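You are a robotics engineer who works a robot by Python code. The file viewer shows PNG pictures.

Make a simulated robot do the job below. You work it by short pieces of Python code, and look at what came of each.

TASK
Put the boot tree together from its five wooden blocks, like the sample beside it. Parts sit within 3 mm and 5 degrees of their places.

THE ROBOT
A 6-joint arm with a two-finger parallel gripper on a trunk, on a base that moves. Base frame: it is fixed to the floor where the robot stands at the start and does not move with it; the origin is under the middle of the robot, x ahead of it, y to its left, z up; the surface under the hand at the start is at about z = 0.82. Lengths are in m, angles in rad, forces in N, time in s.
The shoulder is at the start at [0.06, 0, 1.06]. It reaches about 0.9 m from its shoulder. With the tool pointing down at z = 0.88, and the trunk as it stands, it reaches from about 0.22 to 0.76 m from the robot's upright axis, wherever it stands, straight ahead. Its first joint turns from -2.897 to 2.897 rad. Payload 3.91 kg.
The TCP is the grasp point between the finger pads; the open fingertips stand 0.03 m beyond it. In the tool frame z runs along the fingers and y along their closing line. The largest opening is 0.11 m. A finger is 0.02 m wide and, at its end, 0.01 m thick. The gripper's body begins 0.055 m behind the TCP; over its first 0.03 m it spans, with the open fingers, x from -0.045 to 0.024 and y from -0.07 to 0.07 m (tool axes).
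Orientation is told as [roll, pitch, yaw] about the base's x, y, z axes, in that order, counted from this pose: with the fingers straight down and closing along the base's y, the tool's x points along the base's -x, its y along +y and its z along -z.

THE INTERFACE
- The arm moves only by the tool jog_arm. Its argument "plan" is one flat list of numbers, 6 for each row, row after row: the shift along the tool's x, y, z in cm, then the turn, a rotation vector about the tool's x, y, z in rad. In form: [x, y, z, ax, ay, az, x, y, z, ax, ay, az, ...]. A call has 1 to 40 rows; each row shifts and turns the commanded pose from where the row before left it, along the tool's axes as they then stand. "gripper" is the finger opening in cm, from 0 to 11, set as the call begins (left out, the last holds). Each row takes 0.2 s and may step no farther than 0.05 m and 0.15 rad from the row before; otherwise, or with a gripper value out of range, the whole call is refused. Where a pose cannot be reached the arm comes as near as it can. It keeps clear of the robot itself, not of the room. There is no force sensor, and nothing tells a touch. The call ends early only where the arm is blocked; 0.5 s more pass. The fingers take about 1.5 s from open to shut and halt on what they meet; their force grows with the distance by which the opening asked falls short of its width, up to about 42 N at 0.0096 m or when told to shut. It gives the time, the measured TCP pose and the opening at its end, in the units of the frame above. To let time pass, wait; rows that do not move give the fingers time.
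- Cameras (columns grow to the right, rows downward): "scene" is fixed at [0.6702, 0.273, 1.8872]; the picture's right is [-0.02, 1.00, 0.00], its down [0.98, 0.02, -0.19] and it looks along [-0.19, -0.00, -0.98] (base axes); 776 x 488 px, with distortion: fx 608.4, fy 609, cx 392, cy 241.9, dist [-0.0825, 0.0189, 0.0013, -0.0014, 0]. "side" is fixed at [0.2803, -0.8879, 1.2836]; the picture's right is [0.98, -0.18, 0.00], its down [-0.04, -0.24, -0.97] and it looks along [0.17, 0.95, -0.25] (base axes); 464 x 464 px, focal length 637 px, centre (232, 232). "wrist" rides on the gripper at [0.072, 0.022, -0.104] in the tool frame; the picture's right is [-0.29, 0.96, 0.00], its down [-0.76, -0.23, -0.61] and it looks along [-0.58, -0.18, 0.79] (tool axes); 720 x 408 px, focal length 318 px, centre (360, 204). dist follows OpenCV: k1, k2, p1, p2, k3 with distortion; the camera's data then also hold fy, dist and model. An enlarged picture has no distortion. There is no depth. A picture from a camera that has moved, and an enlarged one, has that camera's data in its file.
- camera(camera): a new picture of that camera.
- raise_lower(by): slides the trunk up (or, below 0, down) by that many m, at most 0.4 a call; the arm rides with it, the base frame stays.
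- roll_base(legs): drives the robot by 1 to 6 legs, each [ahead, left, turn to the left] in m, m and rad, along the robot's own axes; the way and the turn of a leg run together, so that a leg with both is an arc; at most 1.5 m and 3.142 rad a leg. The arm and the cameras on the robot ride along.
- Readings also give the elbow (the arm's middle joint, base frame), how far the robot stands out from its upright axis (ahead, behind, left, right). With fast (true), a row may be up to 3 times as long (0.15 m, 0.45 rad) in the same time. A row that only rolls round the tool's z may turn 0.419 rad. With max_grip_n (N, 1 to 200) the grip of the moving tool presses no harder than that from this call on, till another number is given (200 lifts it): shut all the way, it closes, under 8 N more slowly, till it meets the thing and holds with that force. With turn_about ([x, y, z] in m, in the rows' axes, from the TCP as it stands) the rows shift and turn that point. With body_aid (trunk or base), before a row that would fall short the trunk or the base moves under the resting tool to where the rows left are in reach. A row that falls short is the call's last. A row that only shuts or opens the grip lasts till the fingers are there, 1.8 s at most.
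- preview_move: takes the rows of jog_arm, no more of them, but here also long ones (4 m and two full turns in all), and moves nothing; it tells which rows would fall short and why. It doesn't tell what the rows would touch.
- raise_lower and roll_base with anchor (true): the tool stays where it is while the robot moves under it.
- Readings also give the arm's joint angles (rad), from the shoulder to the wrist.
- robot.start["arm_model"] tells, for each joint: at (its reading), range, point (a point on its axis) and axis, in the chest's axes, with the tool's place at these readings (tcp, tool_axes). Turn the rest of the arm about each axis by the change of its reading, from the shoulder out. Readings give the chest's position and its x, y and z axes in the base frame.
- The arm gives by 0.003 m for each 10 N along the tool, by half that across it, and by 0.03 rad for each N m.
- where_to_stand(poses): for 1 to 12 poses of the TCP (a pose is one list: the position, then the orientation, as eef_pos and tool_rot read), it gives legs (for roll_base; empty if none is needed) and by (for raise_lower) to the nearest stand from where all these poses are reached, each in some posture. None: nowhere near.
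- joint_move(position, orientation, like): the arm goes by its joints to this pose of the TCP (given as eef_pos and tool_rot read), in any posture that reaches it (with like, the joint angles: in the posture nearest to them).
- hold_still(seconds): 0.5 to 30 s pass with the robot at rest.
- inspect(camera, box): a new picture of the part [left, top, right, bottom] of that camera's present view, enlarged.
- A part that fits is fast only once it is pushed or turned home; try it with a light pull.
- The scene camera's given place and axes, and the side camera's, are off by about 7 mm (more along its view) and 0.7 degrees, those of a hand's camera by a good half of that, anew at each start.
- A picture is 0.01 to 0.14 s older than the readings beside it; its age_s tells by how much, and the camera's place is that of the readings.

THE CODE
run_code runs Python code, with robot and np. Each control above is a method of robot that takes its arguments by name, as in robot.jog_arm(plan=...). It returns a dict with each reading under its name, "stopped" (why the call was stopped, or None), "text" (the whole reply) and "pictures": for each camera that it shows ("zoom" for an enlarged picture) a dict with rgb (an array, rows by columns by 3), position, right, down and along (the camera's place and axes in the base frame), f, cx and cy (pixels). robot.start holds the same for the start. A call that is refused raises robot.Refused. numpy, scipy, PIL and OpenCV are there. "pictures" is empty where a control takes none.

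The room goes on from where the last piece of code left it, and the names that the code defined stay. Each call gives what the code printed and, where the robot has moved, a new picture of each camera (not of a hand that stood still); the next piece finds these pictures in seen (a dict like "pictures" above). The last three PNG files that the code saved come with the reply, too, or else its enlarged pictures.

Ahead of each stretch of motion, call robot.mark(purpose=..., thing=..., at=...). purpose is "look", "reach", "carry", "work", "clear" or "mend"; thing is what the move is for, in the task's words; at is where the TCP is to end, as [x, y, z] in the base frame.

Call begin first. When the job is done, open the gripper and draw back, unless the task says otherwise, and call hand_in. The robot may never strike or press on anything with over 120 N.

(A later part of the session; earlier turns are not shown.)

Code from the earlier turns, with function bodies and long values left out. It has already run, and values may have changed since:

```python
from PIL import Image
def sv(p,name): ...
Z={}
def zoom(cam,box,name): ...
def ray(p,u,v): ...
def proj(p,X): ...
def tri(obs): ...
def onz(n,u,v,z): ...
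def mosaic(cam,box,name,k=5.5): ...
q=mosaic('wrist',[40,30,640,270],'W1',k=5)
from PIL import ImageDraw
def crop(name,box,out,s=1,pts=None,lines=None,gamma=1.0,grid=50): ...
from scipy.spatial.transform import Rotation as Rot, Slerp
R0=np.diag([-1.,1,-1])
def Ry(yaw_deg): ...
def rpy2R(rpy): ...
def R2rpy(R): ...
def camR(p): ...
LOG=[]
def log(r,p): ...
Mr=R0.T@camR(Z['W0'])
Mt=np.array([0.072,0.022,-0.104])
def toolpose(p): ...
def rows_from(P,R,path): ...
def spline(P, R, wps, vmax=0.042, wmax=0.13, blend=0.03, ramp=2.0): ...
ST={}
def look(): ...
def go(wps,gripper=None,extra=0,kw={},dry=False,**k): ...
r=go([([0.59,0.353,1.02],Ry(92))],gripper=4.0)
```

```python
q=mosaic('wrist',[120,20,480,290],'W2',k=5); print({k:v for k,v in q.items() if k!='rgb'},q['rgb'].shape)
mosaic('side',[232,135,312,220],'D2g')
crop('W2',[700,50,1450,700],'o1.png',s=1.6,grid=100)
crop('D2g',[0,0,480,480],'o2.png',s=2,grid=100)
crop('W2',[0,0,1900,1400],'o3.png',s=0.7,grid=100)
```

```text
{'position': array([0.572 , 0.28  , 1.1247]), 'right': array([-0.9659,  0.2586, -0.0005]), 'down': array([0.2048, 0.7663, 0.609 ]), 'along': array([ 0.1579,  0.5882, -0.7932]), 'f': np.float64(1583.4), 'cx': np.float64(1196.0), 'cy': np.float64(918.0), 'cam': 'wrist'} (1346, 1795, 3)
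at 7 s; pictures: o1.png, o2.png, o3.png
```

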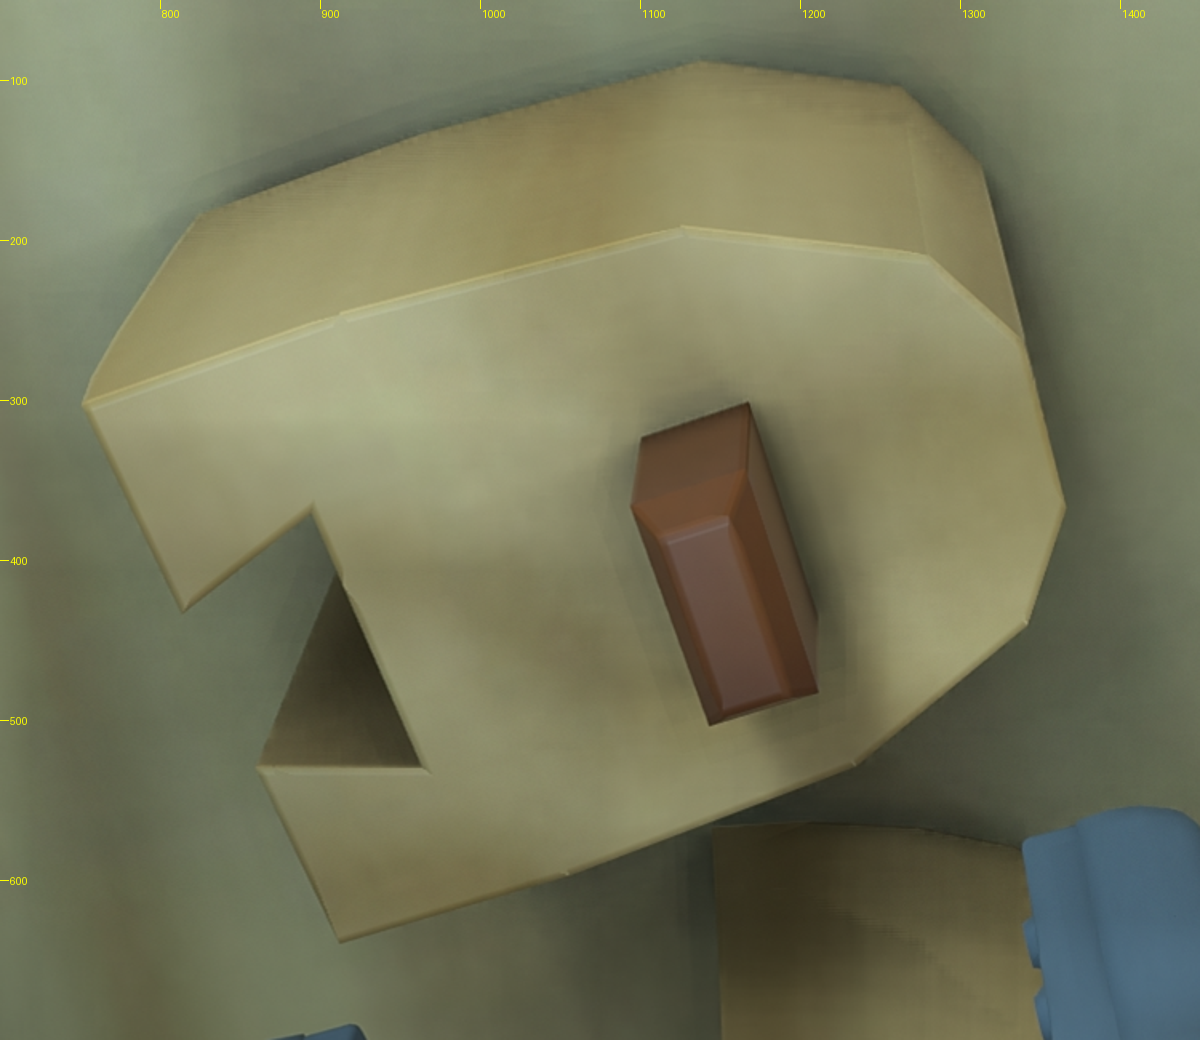

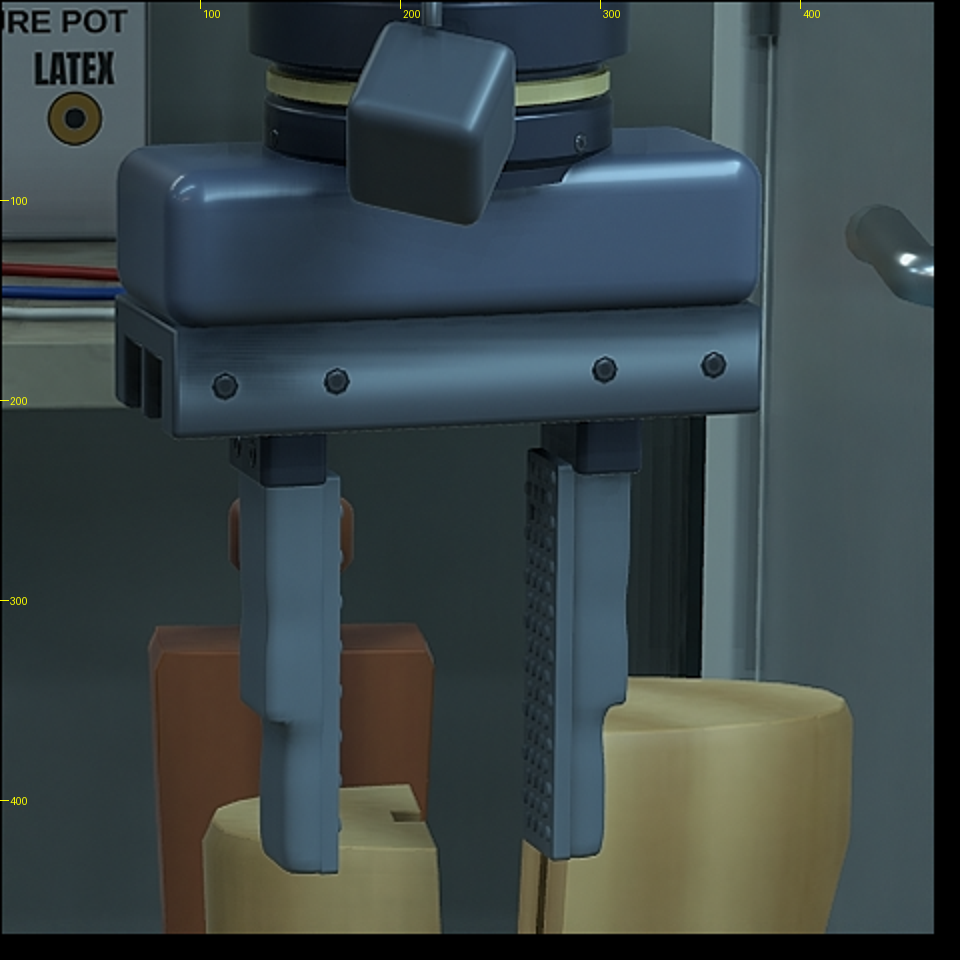

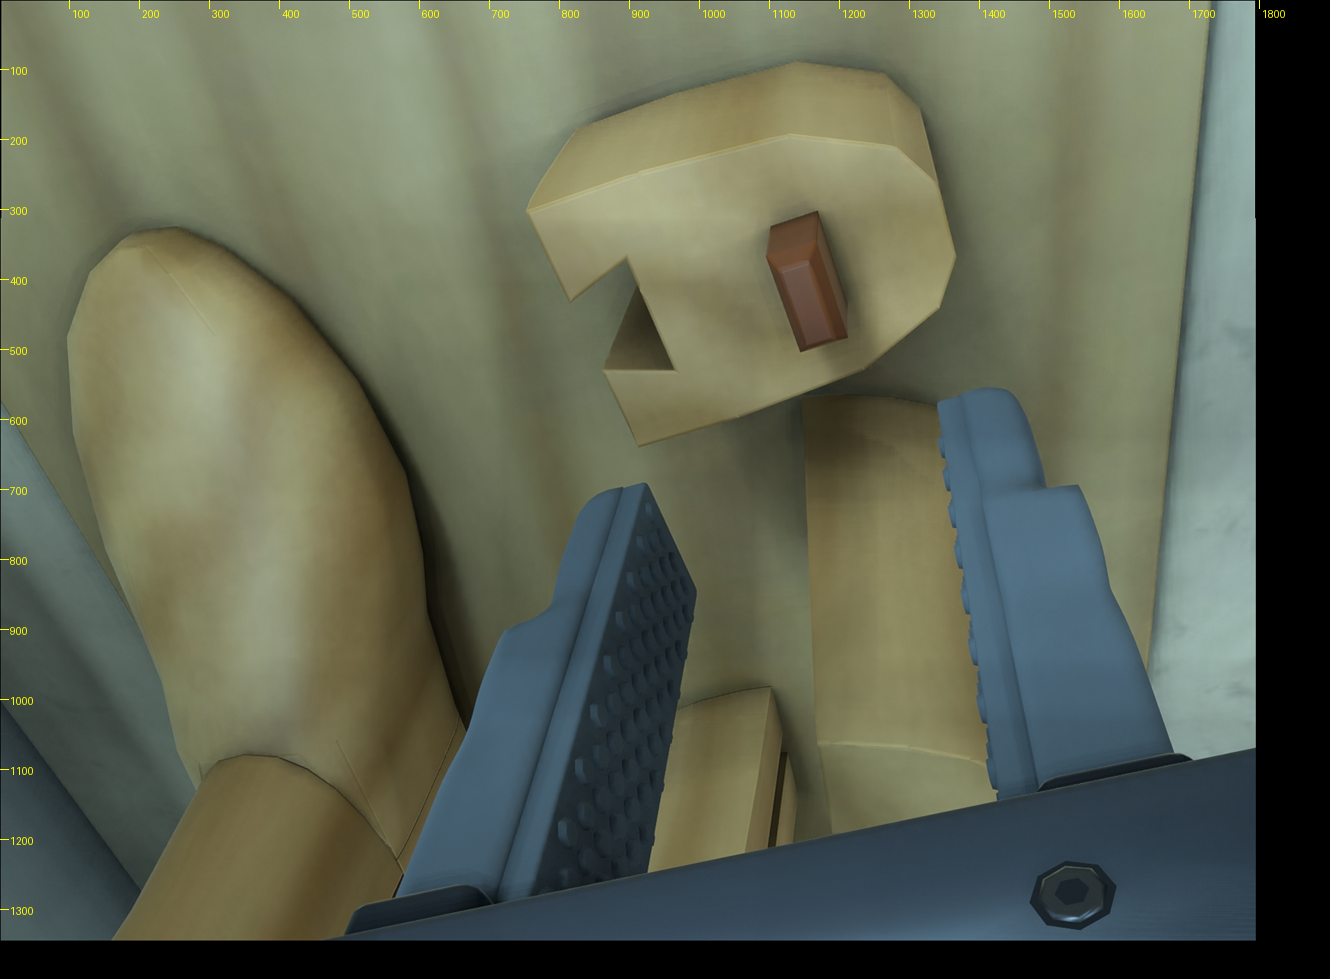

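```python
print(proj(Z['S0'],np.array([[0.54,0.12,0.897],[0.6,0.355,0.905],[0.68,0.54,0.988],[0.62,0.62,0.988]])))
print(proj(Z['W0'],np.array([[0.54,0.12,0.897],[0.6,0.355,0.905]])))
crop('S0',[400,120,750,450],'o1.png',s=3,grid=100)
crop('S0',[1220,330,1880,700],'o2.png',s=2,grid=100)
crop('S0',[1850,420,2600,1050],'o3.png',s=1.7,grid=100)
```

```text
[[ 623.8167  292.9255]
 [1397.431   504.2343]
 [2111.3991  795.3928]
 [2397.3595  575.775 ]]
[[1193.7709  435.1245]
 [1984.858   418.5085]]
at 7 s; pictures: o1.png, o2.png, o3.png
```

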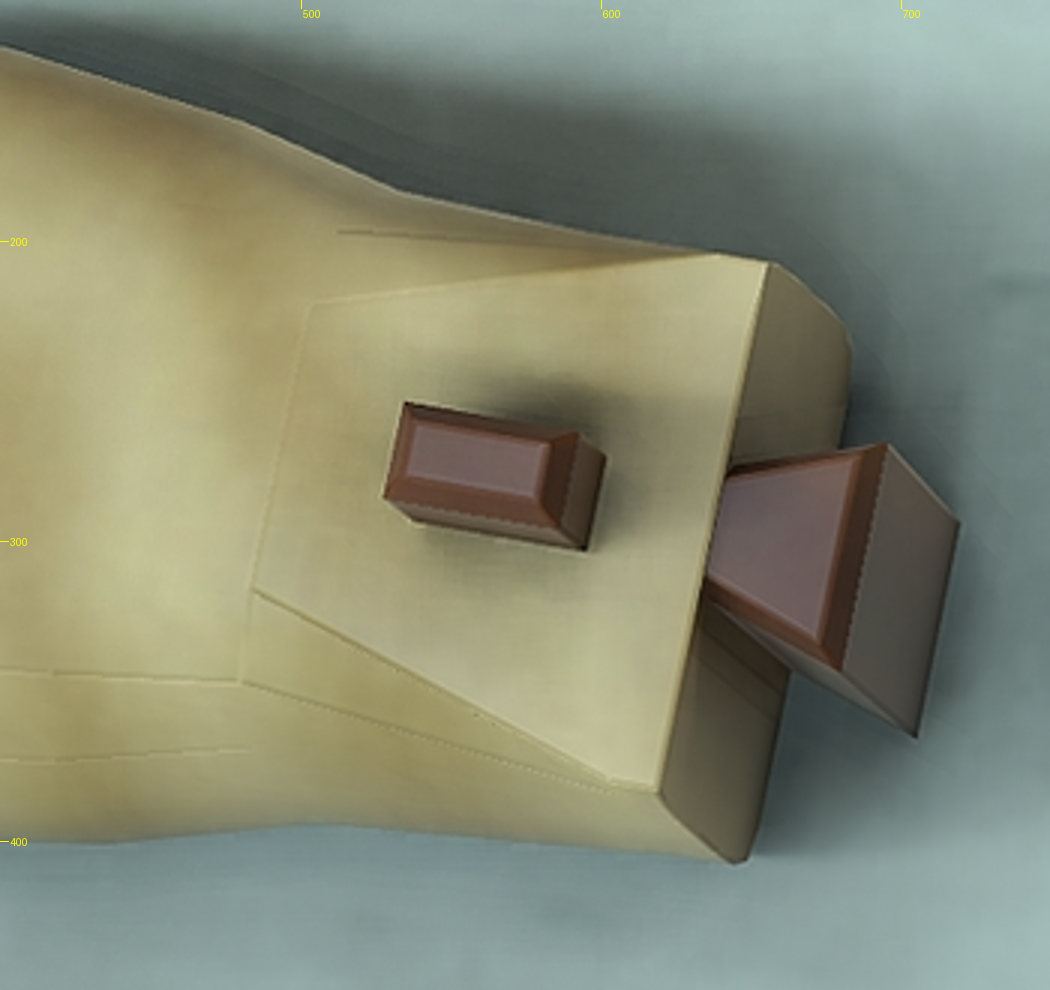

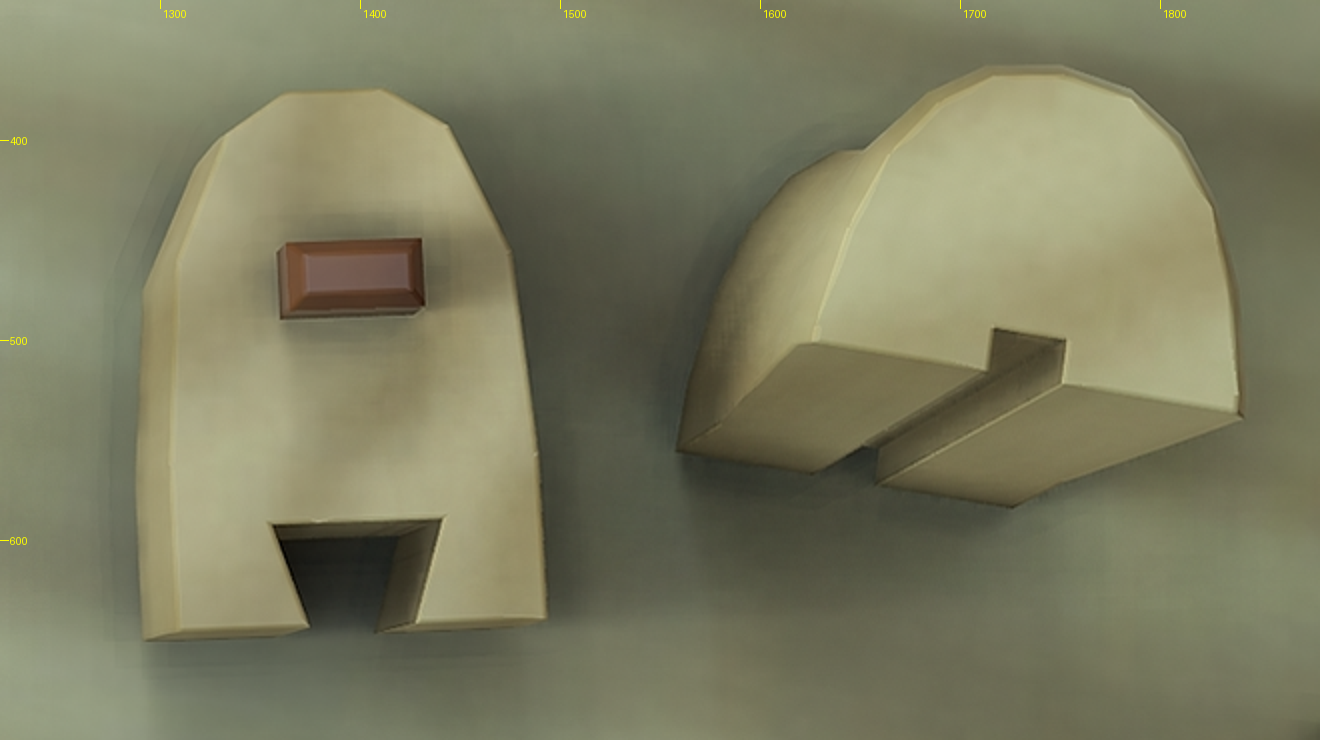

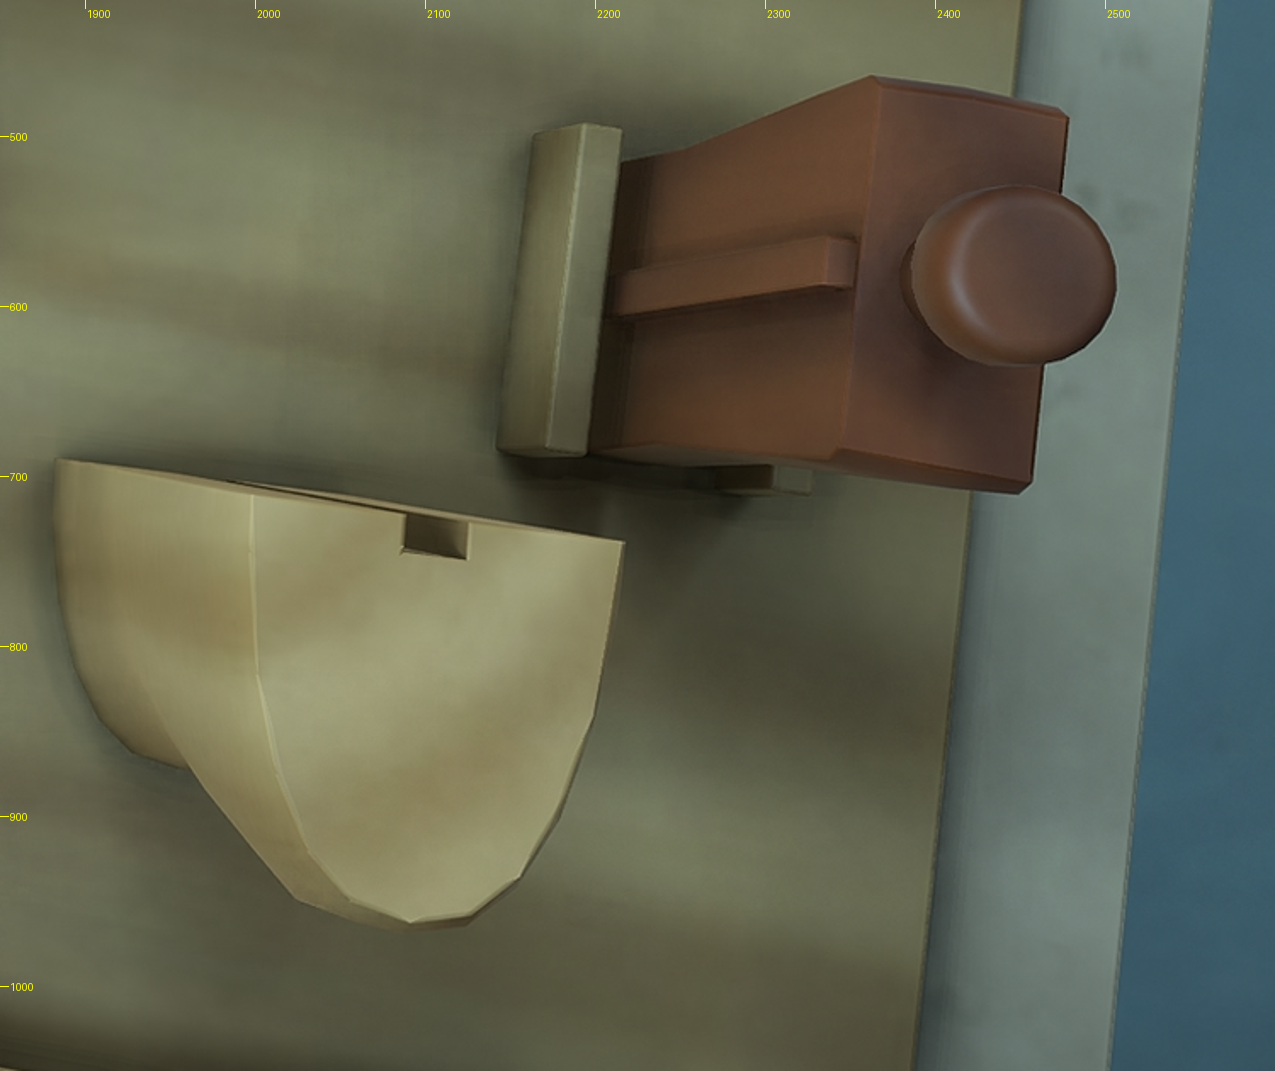

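```python
crop('W0',[1000,230,1280,520],'o1.png',s=3.5,grid=100)
crop('W0',[1700,180,2100,600],'o2.png',s=2.5,grid=100)
crop('D0',[290,520,570,920],'o3.png',s=3,grid=100)
```

```text
at 7 s; pictures: o1.png, o2.png, o3.png
```

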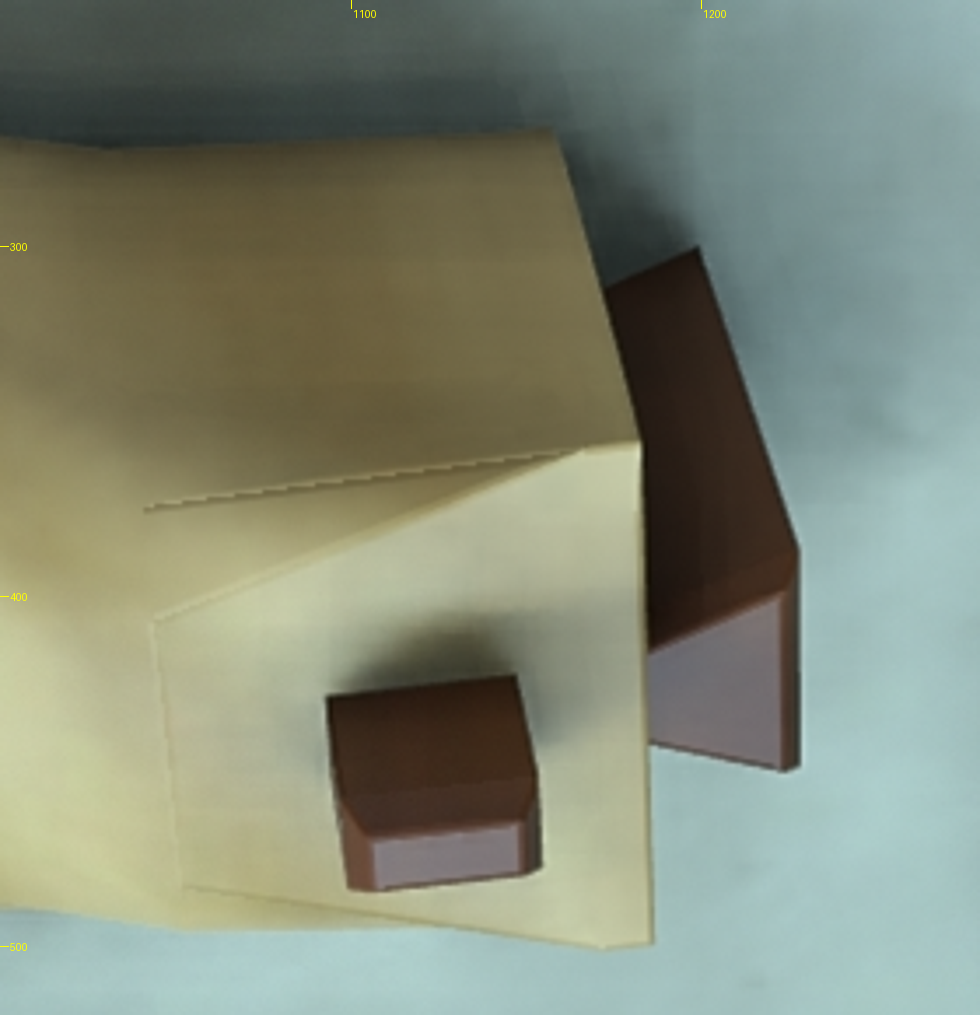

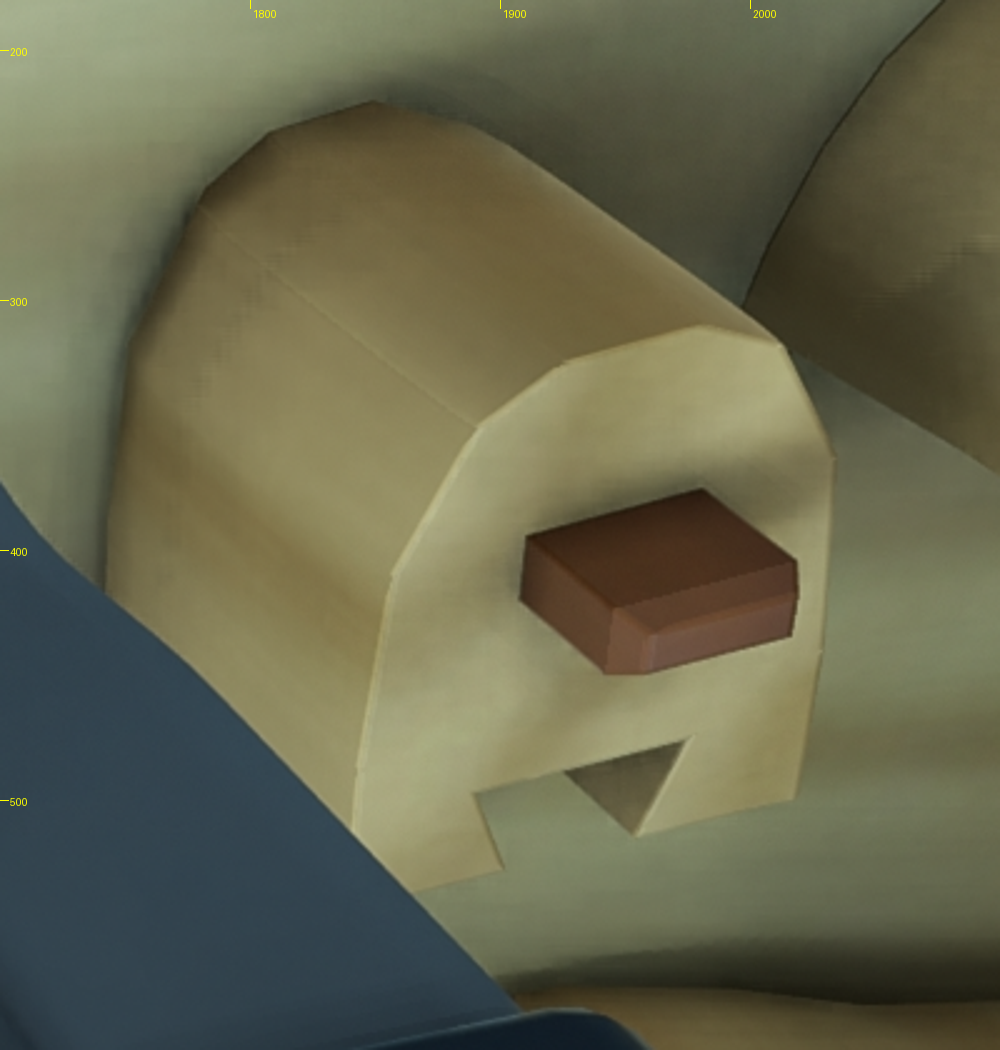

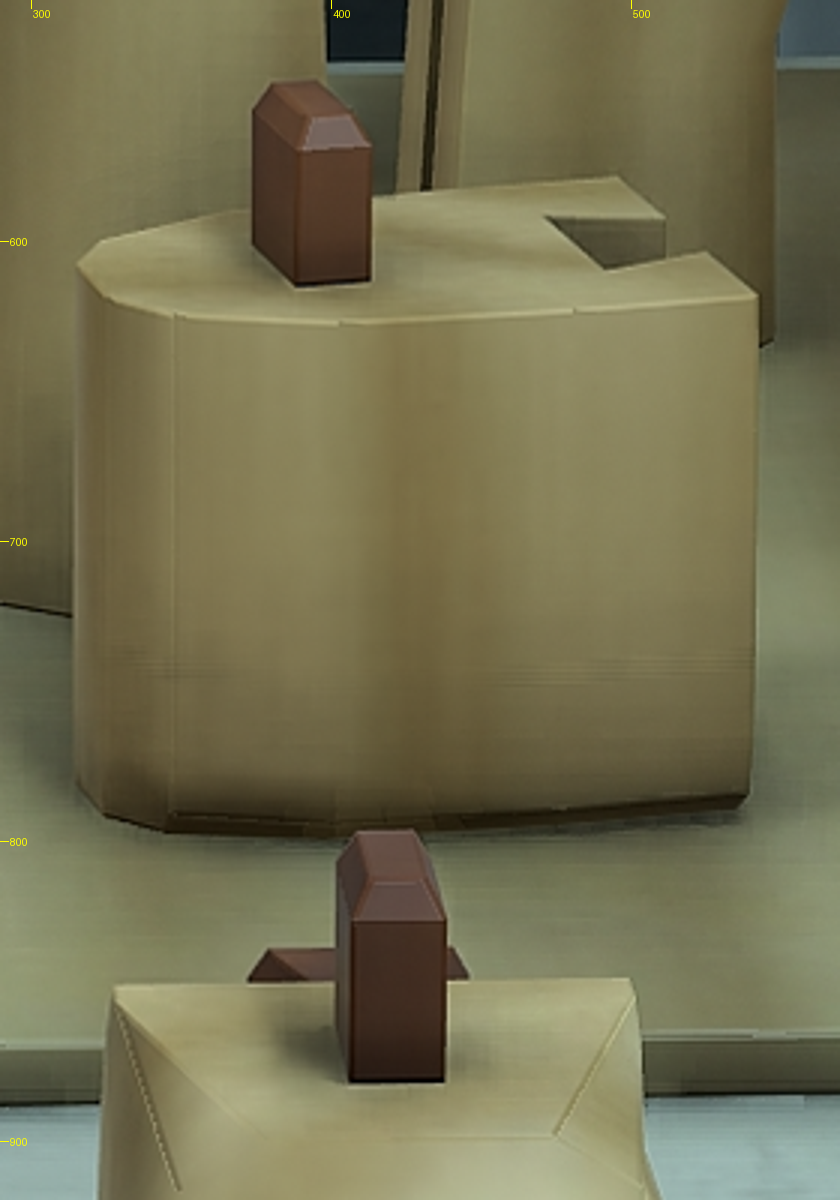

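```python
crop('D0',[230,170,630,420],'o1.png',s=3,grid=100)
crop('S0',[1680,1000,2500,1464],'o2.png',s=1.8,grid=100,gamma=0.75)
crop('D0',[650,40,930,660],'o3.png',s=2,grid=100)
```

```text
at 7 s; pictures: o1.png, o2.png, o3.png
```

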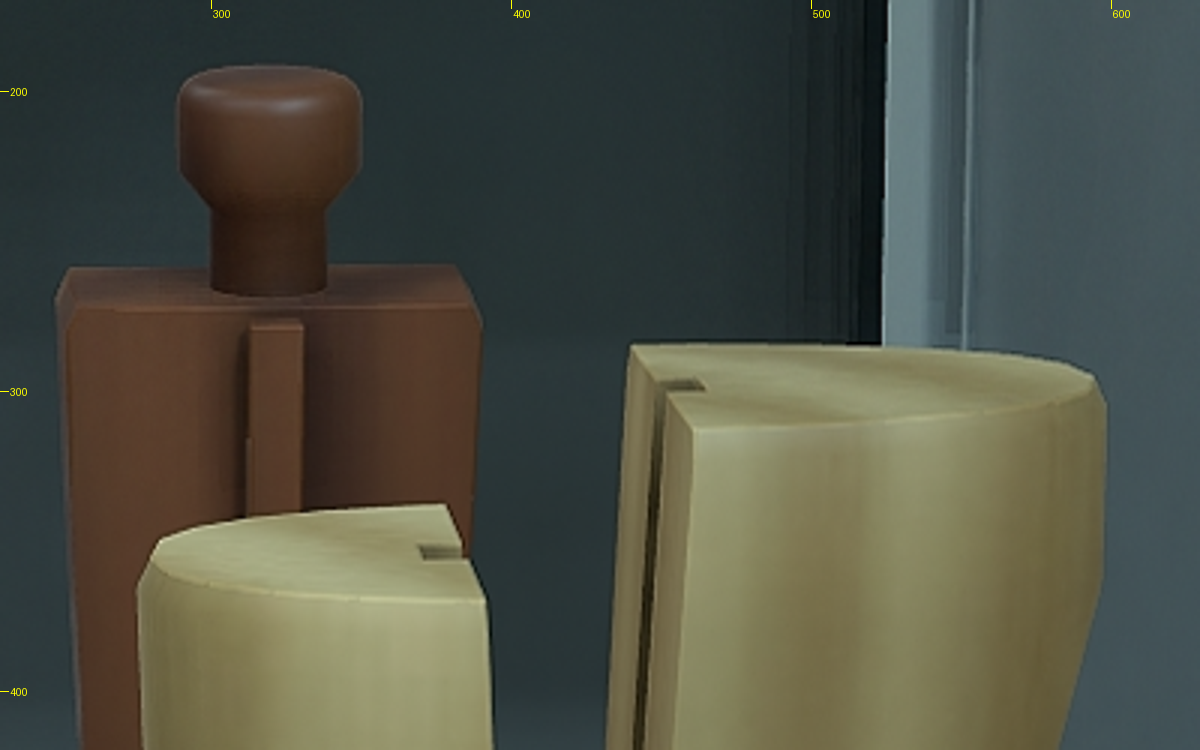

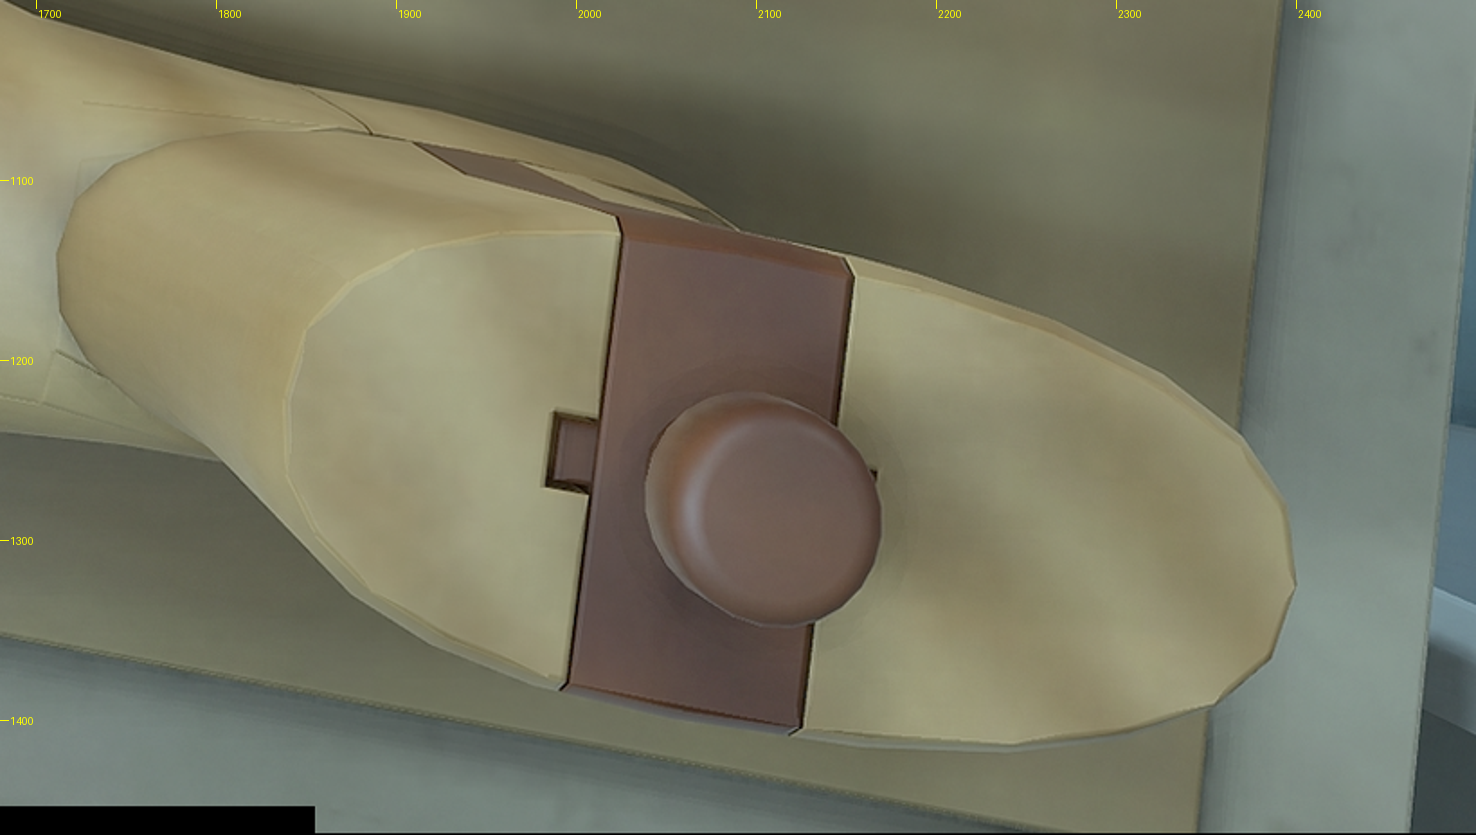

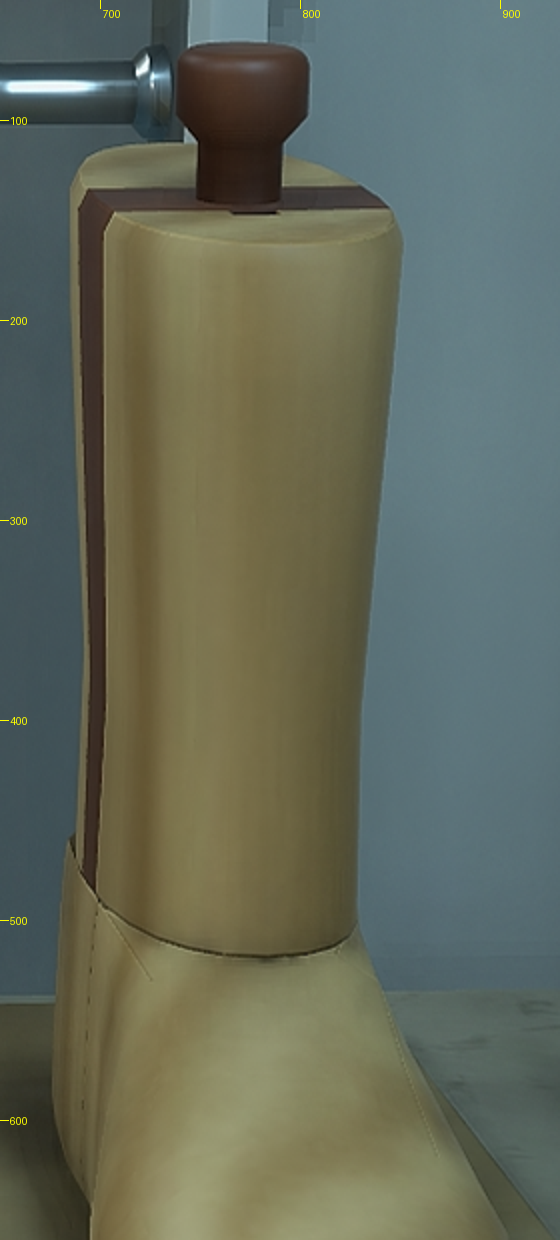

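```python
OBS={}
def pk(name,l,t,s,**d):
    for k,(x,y) in d.items(): OBS[(name,k)]=np.array([(x+0.5)/s-0.5+l,(y+0.5)/s-0.5+t])
pk('W2',700,50,1.6,hA=(83,403),hB=(183,611),hC=(312,507),hD=(425,768),hE=(257,767),hF=(340,943),ht_b_pm=(641,437),ht_b_mm=(749,402),ht_s_pm=(631,507),ht_s_mm=(747,472),ht_s_pp=(709,726),ht_s_mp=(818,692),ht_t_pm=(665,539),ht_t_mm=(729,517),v1=(683,227),v2=(929,256),v3=(1022,341),v4=(1065,507),v5=(1027,624),v6=(855,765))
pk('W1',1200,350,1.2,hA=(238,672),hB=(312,651),hC=(266,608),hD=(369,577),hE=(375,632),hF=(453,610),ht_b_mm=(204,468),ht_b_mp=(288,442),ht_s_mm=(195,514),ht_s_mp=(279,487),ht_s_pp=(299,524),
   sA=(531,690),sB=(661,676),sC=(659,650),sD=(715,643),sE=(717,669),sF=(850,654),cA=(1112,782),cB=(1241,767),cE=(1296,760),cA0=(966,359),cB0=(1056,346),cE0=(1096,340),v2=(141,407),v3=(169,374),v4=(231,354),v5=(283,364),v6=(354,427))
pk('W1',0,450,1.5,fA=(777,371),fB=(933,614),ft_b_mp=(780,484),ft_b_pp=(809,526),ft_b_mm=(691,494),ft_s_mp=(727,541),ft_s_pp=(757,584),ft_s_mm=(632,551),ft_t_mp=(708,564),ft_t_mm=(637,571),ft_t_pm=(655,598),ft_t_pp=(725,591),dt_s_m=(916,420),dt_s_p=(977,526),dt_t_m=(899,442),dt_t_p=(953,530),dt_b_m=(1069,250),dt_b_p=(1123,350))
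pk('W1',2200,50,1.2,kA=(524,714),kC=(724,690),kA0=(209,387),kC0=(284,378))
pk('S0',400,120,3,fA=(768,262),fB=(657,792),ft_s_mm=(405,402),ft_s_mp=(578,433),ft_s_pp=(558,526),ft_s_pm=(384,496),ft_b_mp=(606,455),ft_b_pp=(586,550),ft_t_mm=(415,420),ft_t_mp=(550,443),ft_t_pp=(538,497),ft_t_pm=(404,474),dt_s_m=(888,444),dt_s_p=(842,671),dt_t_m=(862,451),dt_t_p=(822,646),dt_b_m=(960,522),dt_b_p=(917,738))
pk('W0',1000,230,3.5,fA=(641,441),fB=(654,943),ft_b_mm=(326,696),ft_b_mp=(516,675),ft_s_mm=(343,800),ft_s_mp=(537,776),ft_t_mm=(368,836),ft_t_mp=(522,819),ft_t_pm=(372,891),ft_t_pp=(525,874),ft_s_pp=(542,868),ft_s_pm=(348,888),dt_b_m=(698,247),dt_s_m=(799,549),dt_s_p=(800,767),dt_t_m=(783,590),dt_t_p=(784,772))
pk('D0',290,520,3,fA=(114,985),fB=(632,979),ft_b_mm=(350,1082),ft_b_pm=(445,1081),ft_s_mm=(351,921),ft_s_pm=(447,919),ft_t_mm=(373,882),ft_t_pm=(428,881),ft_t_mp=(357,831),ft_t_pp=(414,830),dt_t_m=(269,949),dt_t_p=(455,947),
   hA=(757,294),hB=(706,252),hC=(607,269),hD=(545,215),hE=(666,216),hF=(618,177),ht_b_mm=(296,286),ht_b_pm=(371,283),ht_b_mp=(252,243),ht_s_mm=(297,150),ht_s_pm=(372,146),ht_s_mp=(252,109),ht_t_mm=(311,118),ht_t_pm=(353,116),ht_t_mp=(273,82),ht_t_pp=(318,80))
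pk('S0',1220,330,2,hA=(180,630),hB=(309,626),hC=(271,523),hD=(443,518),hE=(416,623),hF=(547,618),ht_s_mm=(286,243),ht_s_mp=(421,239),ht_s_pp=(425,305),ht_s_pm=(288,310),ht_t_mm=(303,256),ht_t_mp=(407,253),ht_t_pp=(408,290),ht_t_pm=(304,293),ht_b_mm=(278,251),ht_b_pm=(280,319),v2=(224,138),v3=(283,93),v4=(382,89),v5=(448,127),v6=(511,252),
   sA=(815,342),sB=(988,371),sC=(993,328),sD=(1067,339),sE=(1063,384),sF=(1238,411),sA0=(678,451),sB0=(812,473),sE0=(877,484),sF0=(1013,507))
pk('D0',230,170,3,sA=(485,599),sB=(468,558),sC=(424,560),sD=(418,545),sE=(461,544),sF=(446,504),cA=(694,429),cB=(668,393),cC=(707,391),cD=(699,379),cE=(659,380),cF=(632,345),kA=(77,310),kB=(472,307),kC=(69,268),kD=(457,265))
pk('S0',1850,420,1.7,cA=(252,493),cB=(405,513),cC=(401,552),cD=(467,559),cE=(470,523),cF=(625,542),cA0=(57,458),kA=(879,85),kC=(1069,117),kB=(846,449),kD=(1031,483),kA0=(622,163))
pk('W0',1700,180,2.5,hB=(503,869),hC=(474,793),hD=(688,738),hE=(636,836),hF=(795,798),ht_b_mm=(526,536),ht_b_mp=(703,489),ht_b_pm=(520,600),ht_s_mm=(612,608),ht_s_mp=(797,560),ht_s_pm=(606,673),v2=(479,428),v3=(567,362),v4=(701,324),v5=(782,345),v6=(834,458),v1=(392,577))
pk('S0',1680,1000,1.8,mA=(621,233),mB=(567,683),mC=(854,276),mD=(802,727))
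pk('D0',650,40,2,mA=(114,211),mB=(389,209),mC=(88,189),mD=(363,186))
pk('W2',0,0,0.7,sA0=(802,396),sA=(818,743))
del OBS[('S0','kA0')]
# gripper-fixed points (prefix G)
pk('D2g',0,0,2,G1=(225,385),G2=(336,381),G3=(604,369),G4=(713,365),GRa40=(338,873),GLa40=(553,859),GLb40=(524,840))
pk('W2',0,0,0.7,GRa40=(937,402),GLa40=(645,483),GLb40=(697,592),G2=(1072,891))
from scipy.optimize import least_squares
CAL={'scene':np.zeros(6),'side':np.zeros(6),'wrist':np.zeros(6)}; DP={}
def corr(name,cal=None,dp=None):
    p=Z[name] if isinstance(name,str) else name
    c=(cal or CAL)[p['cam']]; R=camR(p); P=np.array(p['position'],float)
    d=(DP if dp is None else dp).get(name) if isinstance(name,str) else None
    if p['cam']=='wrist' and d is not None:
        T,_=toolpose(p); Q=Rot.from_rotvec(d[3:]).as_matrix(); P=T+d[:3]+Q@(P-T); R=Q@R
    P=P+R@c[:3]; R=R@Rot.from_rotvec(c[3:]).as_matrix()
    q=dict(p); q.update(position=P,right=R[:,0],down=R[:,1],along=R[:,2]); return q
def tpose(w,dp=None):
    T,R=toolpose(Z[w]); d=(DP if dp is None else dp).get(w,np.zeros(6)); return T+d[:3],Rot.from_rotvec(d[3:]).as_matrix()@R
WOF=lambda n:'W'+n[1:].rstrip('g')
PT={}
def BA(sp=0.0005,sr=0.001,verbose=True,priors={}):
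    global CAL,DP
    cnt={}
    for (n,k) in OBS: cnt.setdefault(k,[]).append(n)
    keys=[k for k,v in cnt.items() if len(v)>1]
    ws=sorted({WOF(n) for (n,k) in OBS if n[0]=='W' or k[0]=='G'})
    X0=[]
    for k in keys:
        if k in PT: X0.append(PT[k])
        elif k[0]=='G': X0.append(np.array([0.01,0,0.0]))
        else: X0.append(tri([(corr(n),*OBS[(n,k)]) for n in cnt[k]])[0])
    x0=np.r_[CAL['scene'],CAL['side'],CAL['wrist'],np.concatenate([DP.get(w,np.zeros(6)) for w in ws]),np.ravel(X0)]
    byv={}
    for (n,k),uv in OBS.items():
        if k in keys: byv.setdefault(n,[]).append((keys.index(k),uv,k[0]=='G',k))
    def unp(x): return {'scene':x[:6],'side':x[6:12],'wrist':x[12:18]},{w:x[18+6*i:24+6*i] for i,w in enumerate(ws)},x[18+6*len(ws):].reshape(-1,3)
    def res(x,rep=False):
        cal,dp,X=unp(x); out=[]
        for n,L in byv.items():
            Y=X[[a[0] for a in L]].copy(); g=np.array([a[2] for a in L])
            if g.any(): T,R=tpose(WOF(n),dp); Y[g]=T+Y[g]@R.T
            e=proj(corr(n,cal,dp),Y)-np.array([a[1] for a in L])
            if rep: print(n,len(L),'rms',np.sqrt((e**2).mean()).round(2),[(a[3],v.round(1).tolist()) for a,v in zip(L,e) if np.abs(v).max()>2.5])
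            out.append((e/np.where(g&(n[0]=='W'),3,1)[:,None]).ravel())
        for c,a,b in (('scene',.006,.008),('side',.006,.008),('wrist',.003,.005)): out+= [cal[c][:3]/a,cal[c][3:]/b]
        for w in ws: out+=[dp[w][:3]/sp,dp[w][3:]/sr]
        for k,(v,s) in priors.items():
            if k in keys: out.append((X[keys.index(k)]-v)/s)
        return np.concatenate(out)
    s=least_squares(res,x0,loss='soft_l1',f_scale=2.0,x_scale=1e-3)
    CAL,DP,X=unp(s.x); PT.update({k:X[i] for i,k in enumerate(keys)})
    if verbose:
        res(s.x,True); print('cost',s.cost)
        C=np.sqrt(np.diag(np.linalg.pinv(s.jac.T@s.jac)))
        for i,c in enumerate(CAL): print(c,1000*CAL[c],'+-',(1000*C[6*i:6*i+6]).round(1))
        for w in ws: print(w,1000*DP[w])
BA()
for k in sorted(PT): print(k,(PT[k]*1000).round(1))
```

```text
W2 26 rms 0.47 []
W1 46 rms 0.4 []
S0 61 rms 0.47 []
W0 34 rms 0.42 []
D0 47 rms 0.36 []
D2g 4 rms 0.37 []
cost 40.98733460061699
scene [-4.6698 -1.0978  6.6337 -4.2658  2.8119  3.7336] +- [2.1 2.1 3.  2.1 2.1 2.1]
side [-1.0157 -1.7143  1.634  -7.3131  4.4824 10.3219] +- [2.7 3.6 3.1 2.1 2.  2. ]
wrist [ 4.6204 -2.112  -3.2838 -3.5037 -0.9679 -2.1286] +- [0.6 1.9 2.3 2.1 1.6 1.8]
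W0 [ 0.185  -0.0627  0.2236  0.0516 -0.1154 -0.0644]
W1 [-0.1505  0.1726 -0.0393  0.0523  0.1704 -0.6497]
W2 [-0.014  -0.0921 -0.1512  0.1837 -0.2654  0.7403]
G2 [ 23.   25.9 -64.2]
GLa40 [  8.9 -20.1  29.6]
GLb40 [-10.9 -20.2  30.4]
GRa40 [ 9.  21.4 29.9]
cA [660.6 508.6 978.5]
cA0 [653.4 511.8 830.1]
cB [663.3 532.6 978.8]
cC [669.3 531.8 978.9]
cD [670.4 542.3 978.5]
cE [664.7 542.8 978.6]
cF [667.3 567.6 978.6]
dt_b_m [532.5 138.9 822.4]
dt_b_p [556.  135.1 822.4]
dt_s_m [532.8 139.  885.5]
dt_s_p [555.9 135.1 886.1]
dt_t_m [534.1 136.7 889.8]
dt_t_p [553.8 133.4 889.6]
fA [514.9 126.8 890.8]
fB [568.9 117.8 890.5]
ft_b_mm [532.2  93.9 891.1]
ft_b_mp [535.  111.2 891.2]
ft_b_pp [544.6 109.5 890.7]
ft_s_mm [532.2  93.7 908.9]
ft_s_mp [535.2 111.1 908.6]
ft_s_pm [541.8  92.1 908.9]
ft_s_pp [544.7 109.6 908.7]
ft_t_mm [534.6  95.3 912.3]
ft_t_mp [536.6 108.9 912.8]
ft_t_pm [540.2  94.3 912.5]
ft_t_pp [542.2 107.9 913. ]
hA [644.2 326.4 899.2]
hB [643.2 345.7 899.2]
hC [628.2 339.8 899.5]
hD [627.  365.6 899.3]
hE [642.4 361.6 899.2]
hF [641.5 381.  899.2]
ht_b_mm [588.1 340.9 899.7]
ht_b_mp [587.2 360.7 899.6]
ht_b_pm [598.  341.4 899.4]
ht_s_mm [588.1 341.1 917.5]
ht_s_mp [587.1 360.6 917.5]
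ht_s_pm [598.  341.5 917.3]
ht_s_pp [597.  361.2 917.5]
ht_t_mm [590.1 343.2 920.9]
ht_t_mp [589.5 358.3 921.5]
ht_t_pm [595.6 343.5 920.9]
ht_t_pp [595.1 358.4 921.4]
kA [594.  612.2 978.6]
kB [652.2 603.8 977.9]
kC [598.7 642.5 978.7]
kD [657.1 632.8 978.6]
mA [ 761.8  492.9 1048.5]
mB [ 819.6  483.7 1048.1]
mC [ 766.9  524.4 1048.1]
mD [ 825.   514.9 1047.9]
sA [605.5 408.5 979. ]
sA0 [613.1 410.  828.4]
sB [609.2 432.3 979.2]
sC [603.4 433.2 979. ]
sD [604.8 443.3 978.8]
sE [610.8 442.5 978.9]
sF [614.3 466.3 979.1]
v1 [589.7 325.8 899.6]
v2 [570.4 333.4 899. ]
v3 [564.2 342.2 899. ]
v4 [563.4 356.9 899.4]
v5 [568.8 366.5 899.5]
v6 [587.5 375.7 899.5]
at 7 s; pictures: none, as the robot has not moved
```

```python
for e,Re,cp,Rc in LOG: print(1000*Re.T@(cp-e), np.degrees(Rot.from_matrix(Re.T@Rc@Mr.T).as_rotvec()))
dM=np.array([0.0005,-0.0005,0]); Mt=Mt+dM
for k in PT:
    if k[0]=='G': PT[k]=PT[k]+dM
look(); print(ST['P'],ST['Pc'])
def rebase(): ST['Pc'],ST['Rc']=ST['P'].copy(),ST['R'].copy()
rebase()
G_heel=np.array([0.59255,0.35105,0.9316])
robot.mark(purpose='reach',thing='heel block',at=G_heel.tolist())
r=go([(G_heel,Ry(92.8))],vmax=0.025,gripper=3.0)
q=mosaic('wrist',[230,110,480,290],'W3',k=4)
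crop('W3',[0,0,1000,720],'o1.png',s=1.2,grid=100)
mosaic('side',[240,215,320,295],'D3g'); crop('D3g',[0,0,460,460],'o2.png',s=2,grid=100)
```

```text
[  72.1467   21.2543 -101.8772] [-0.0572 -0.1146 -0.1145]
[  73.8056   20.724  -103.6417] [-0.0087 -0.0159 -0.0637]
[  72.4187   19.7607 -105.1503] [-0.1086  0.1665  0.1418]
[0.5912 0.3533 1.0208] [0.59  0.353 1.02 ]
rows 6 stopped None t 8.0 gap 0.0301 eef [0.5909, 0.3512, 0.9344] [-0.007, 0.0, 1.623] trunk [-0.5, 0.09]
 cmd [0.5926 0.351  0.9316] [ 0.   0.  92.8] 
 cam [0.5917 0.3507 0.9331] [-0.4133  0.026  93.0073]  err mm [-0.8321 -0.3297  1.5249]
at 8 s; pictures: scene, wrist, side, o1.png, o2.png
```

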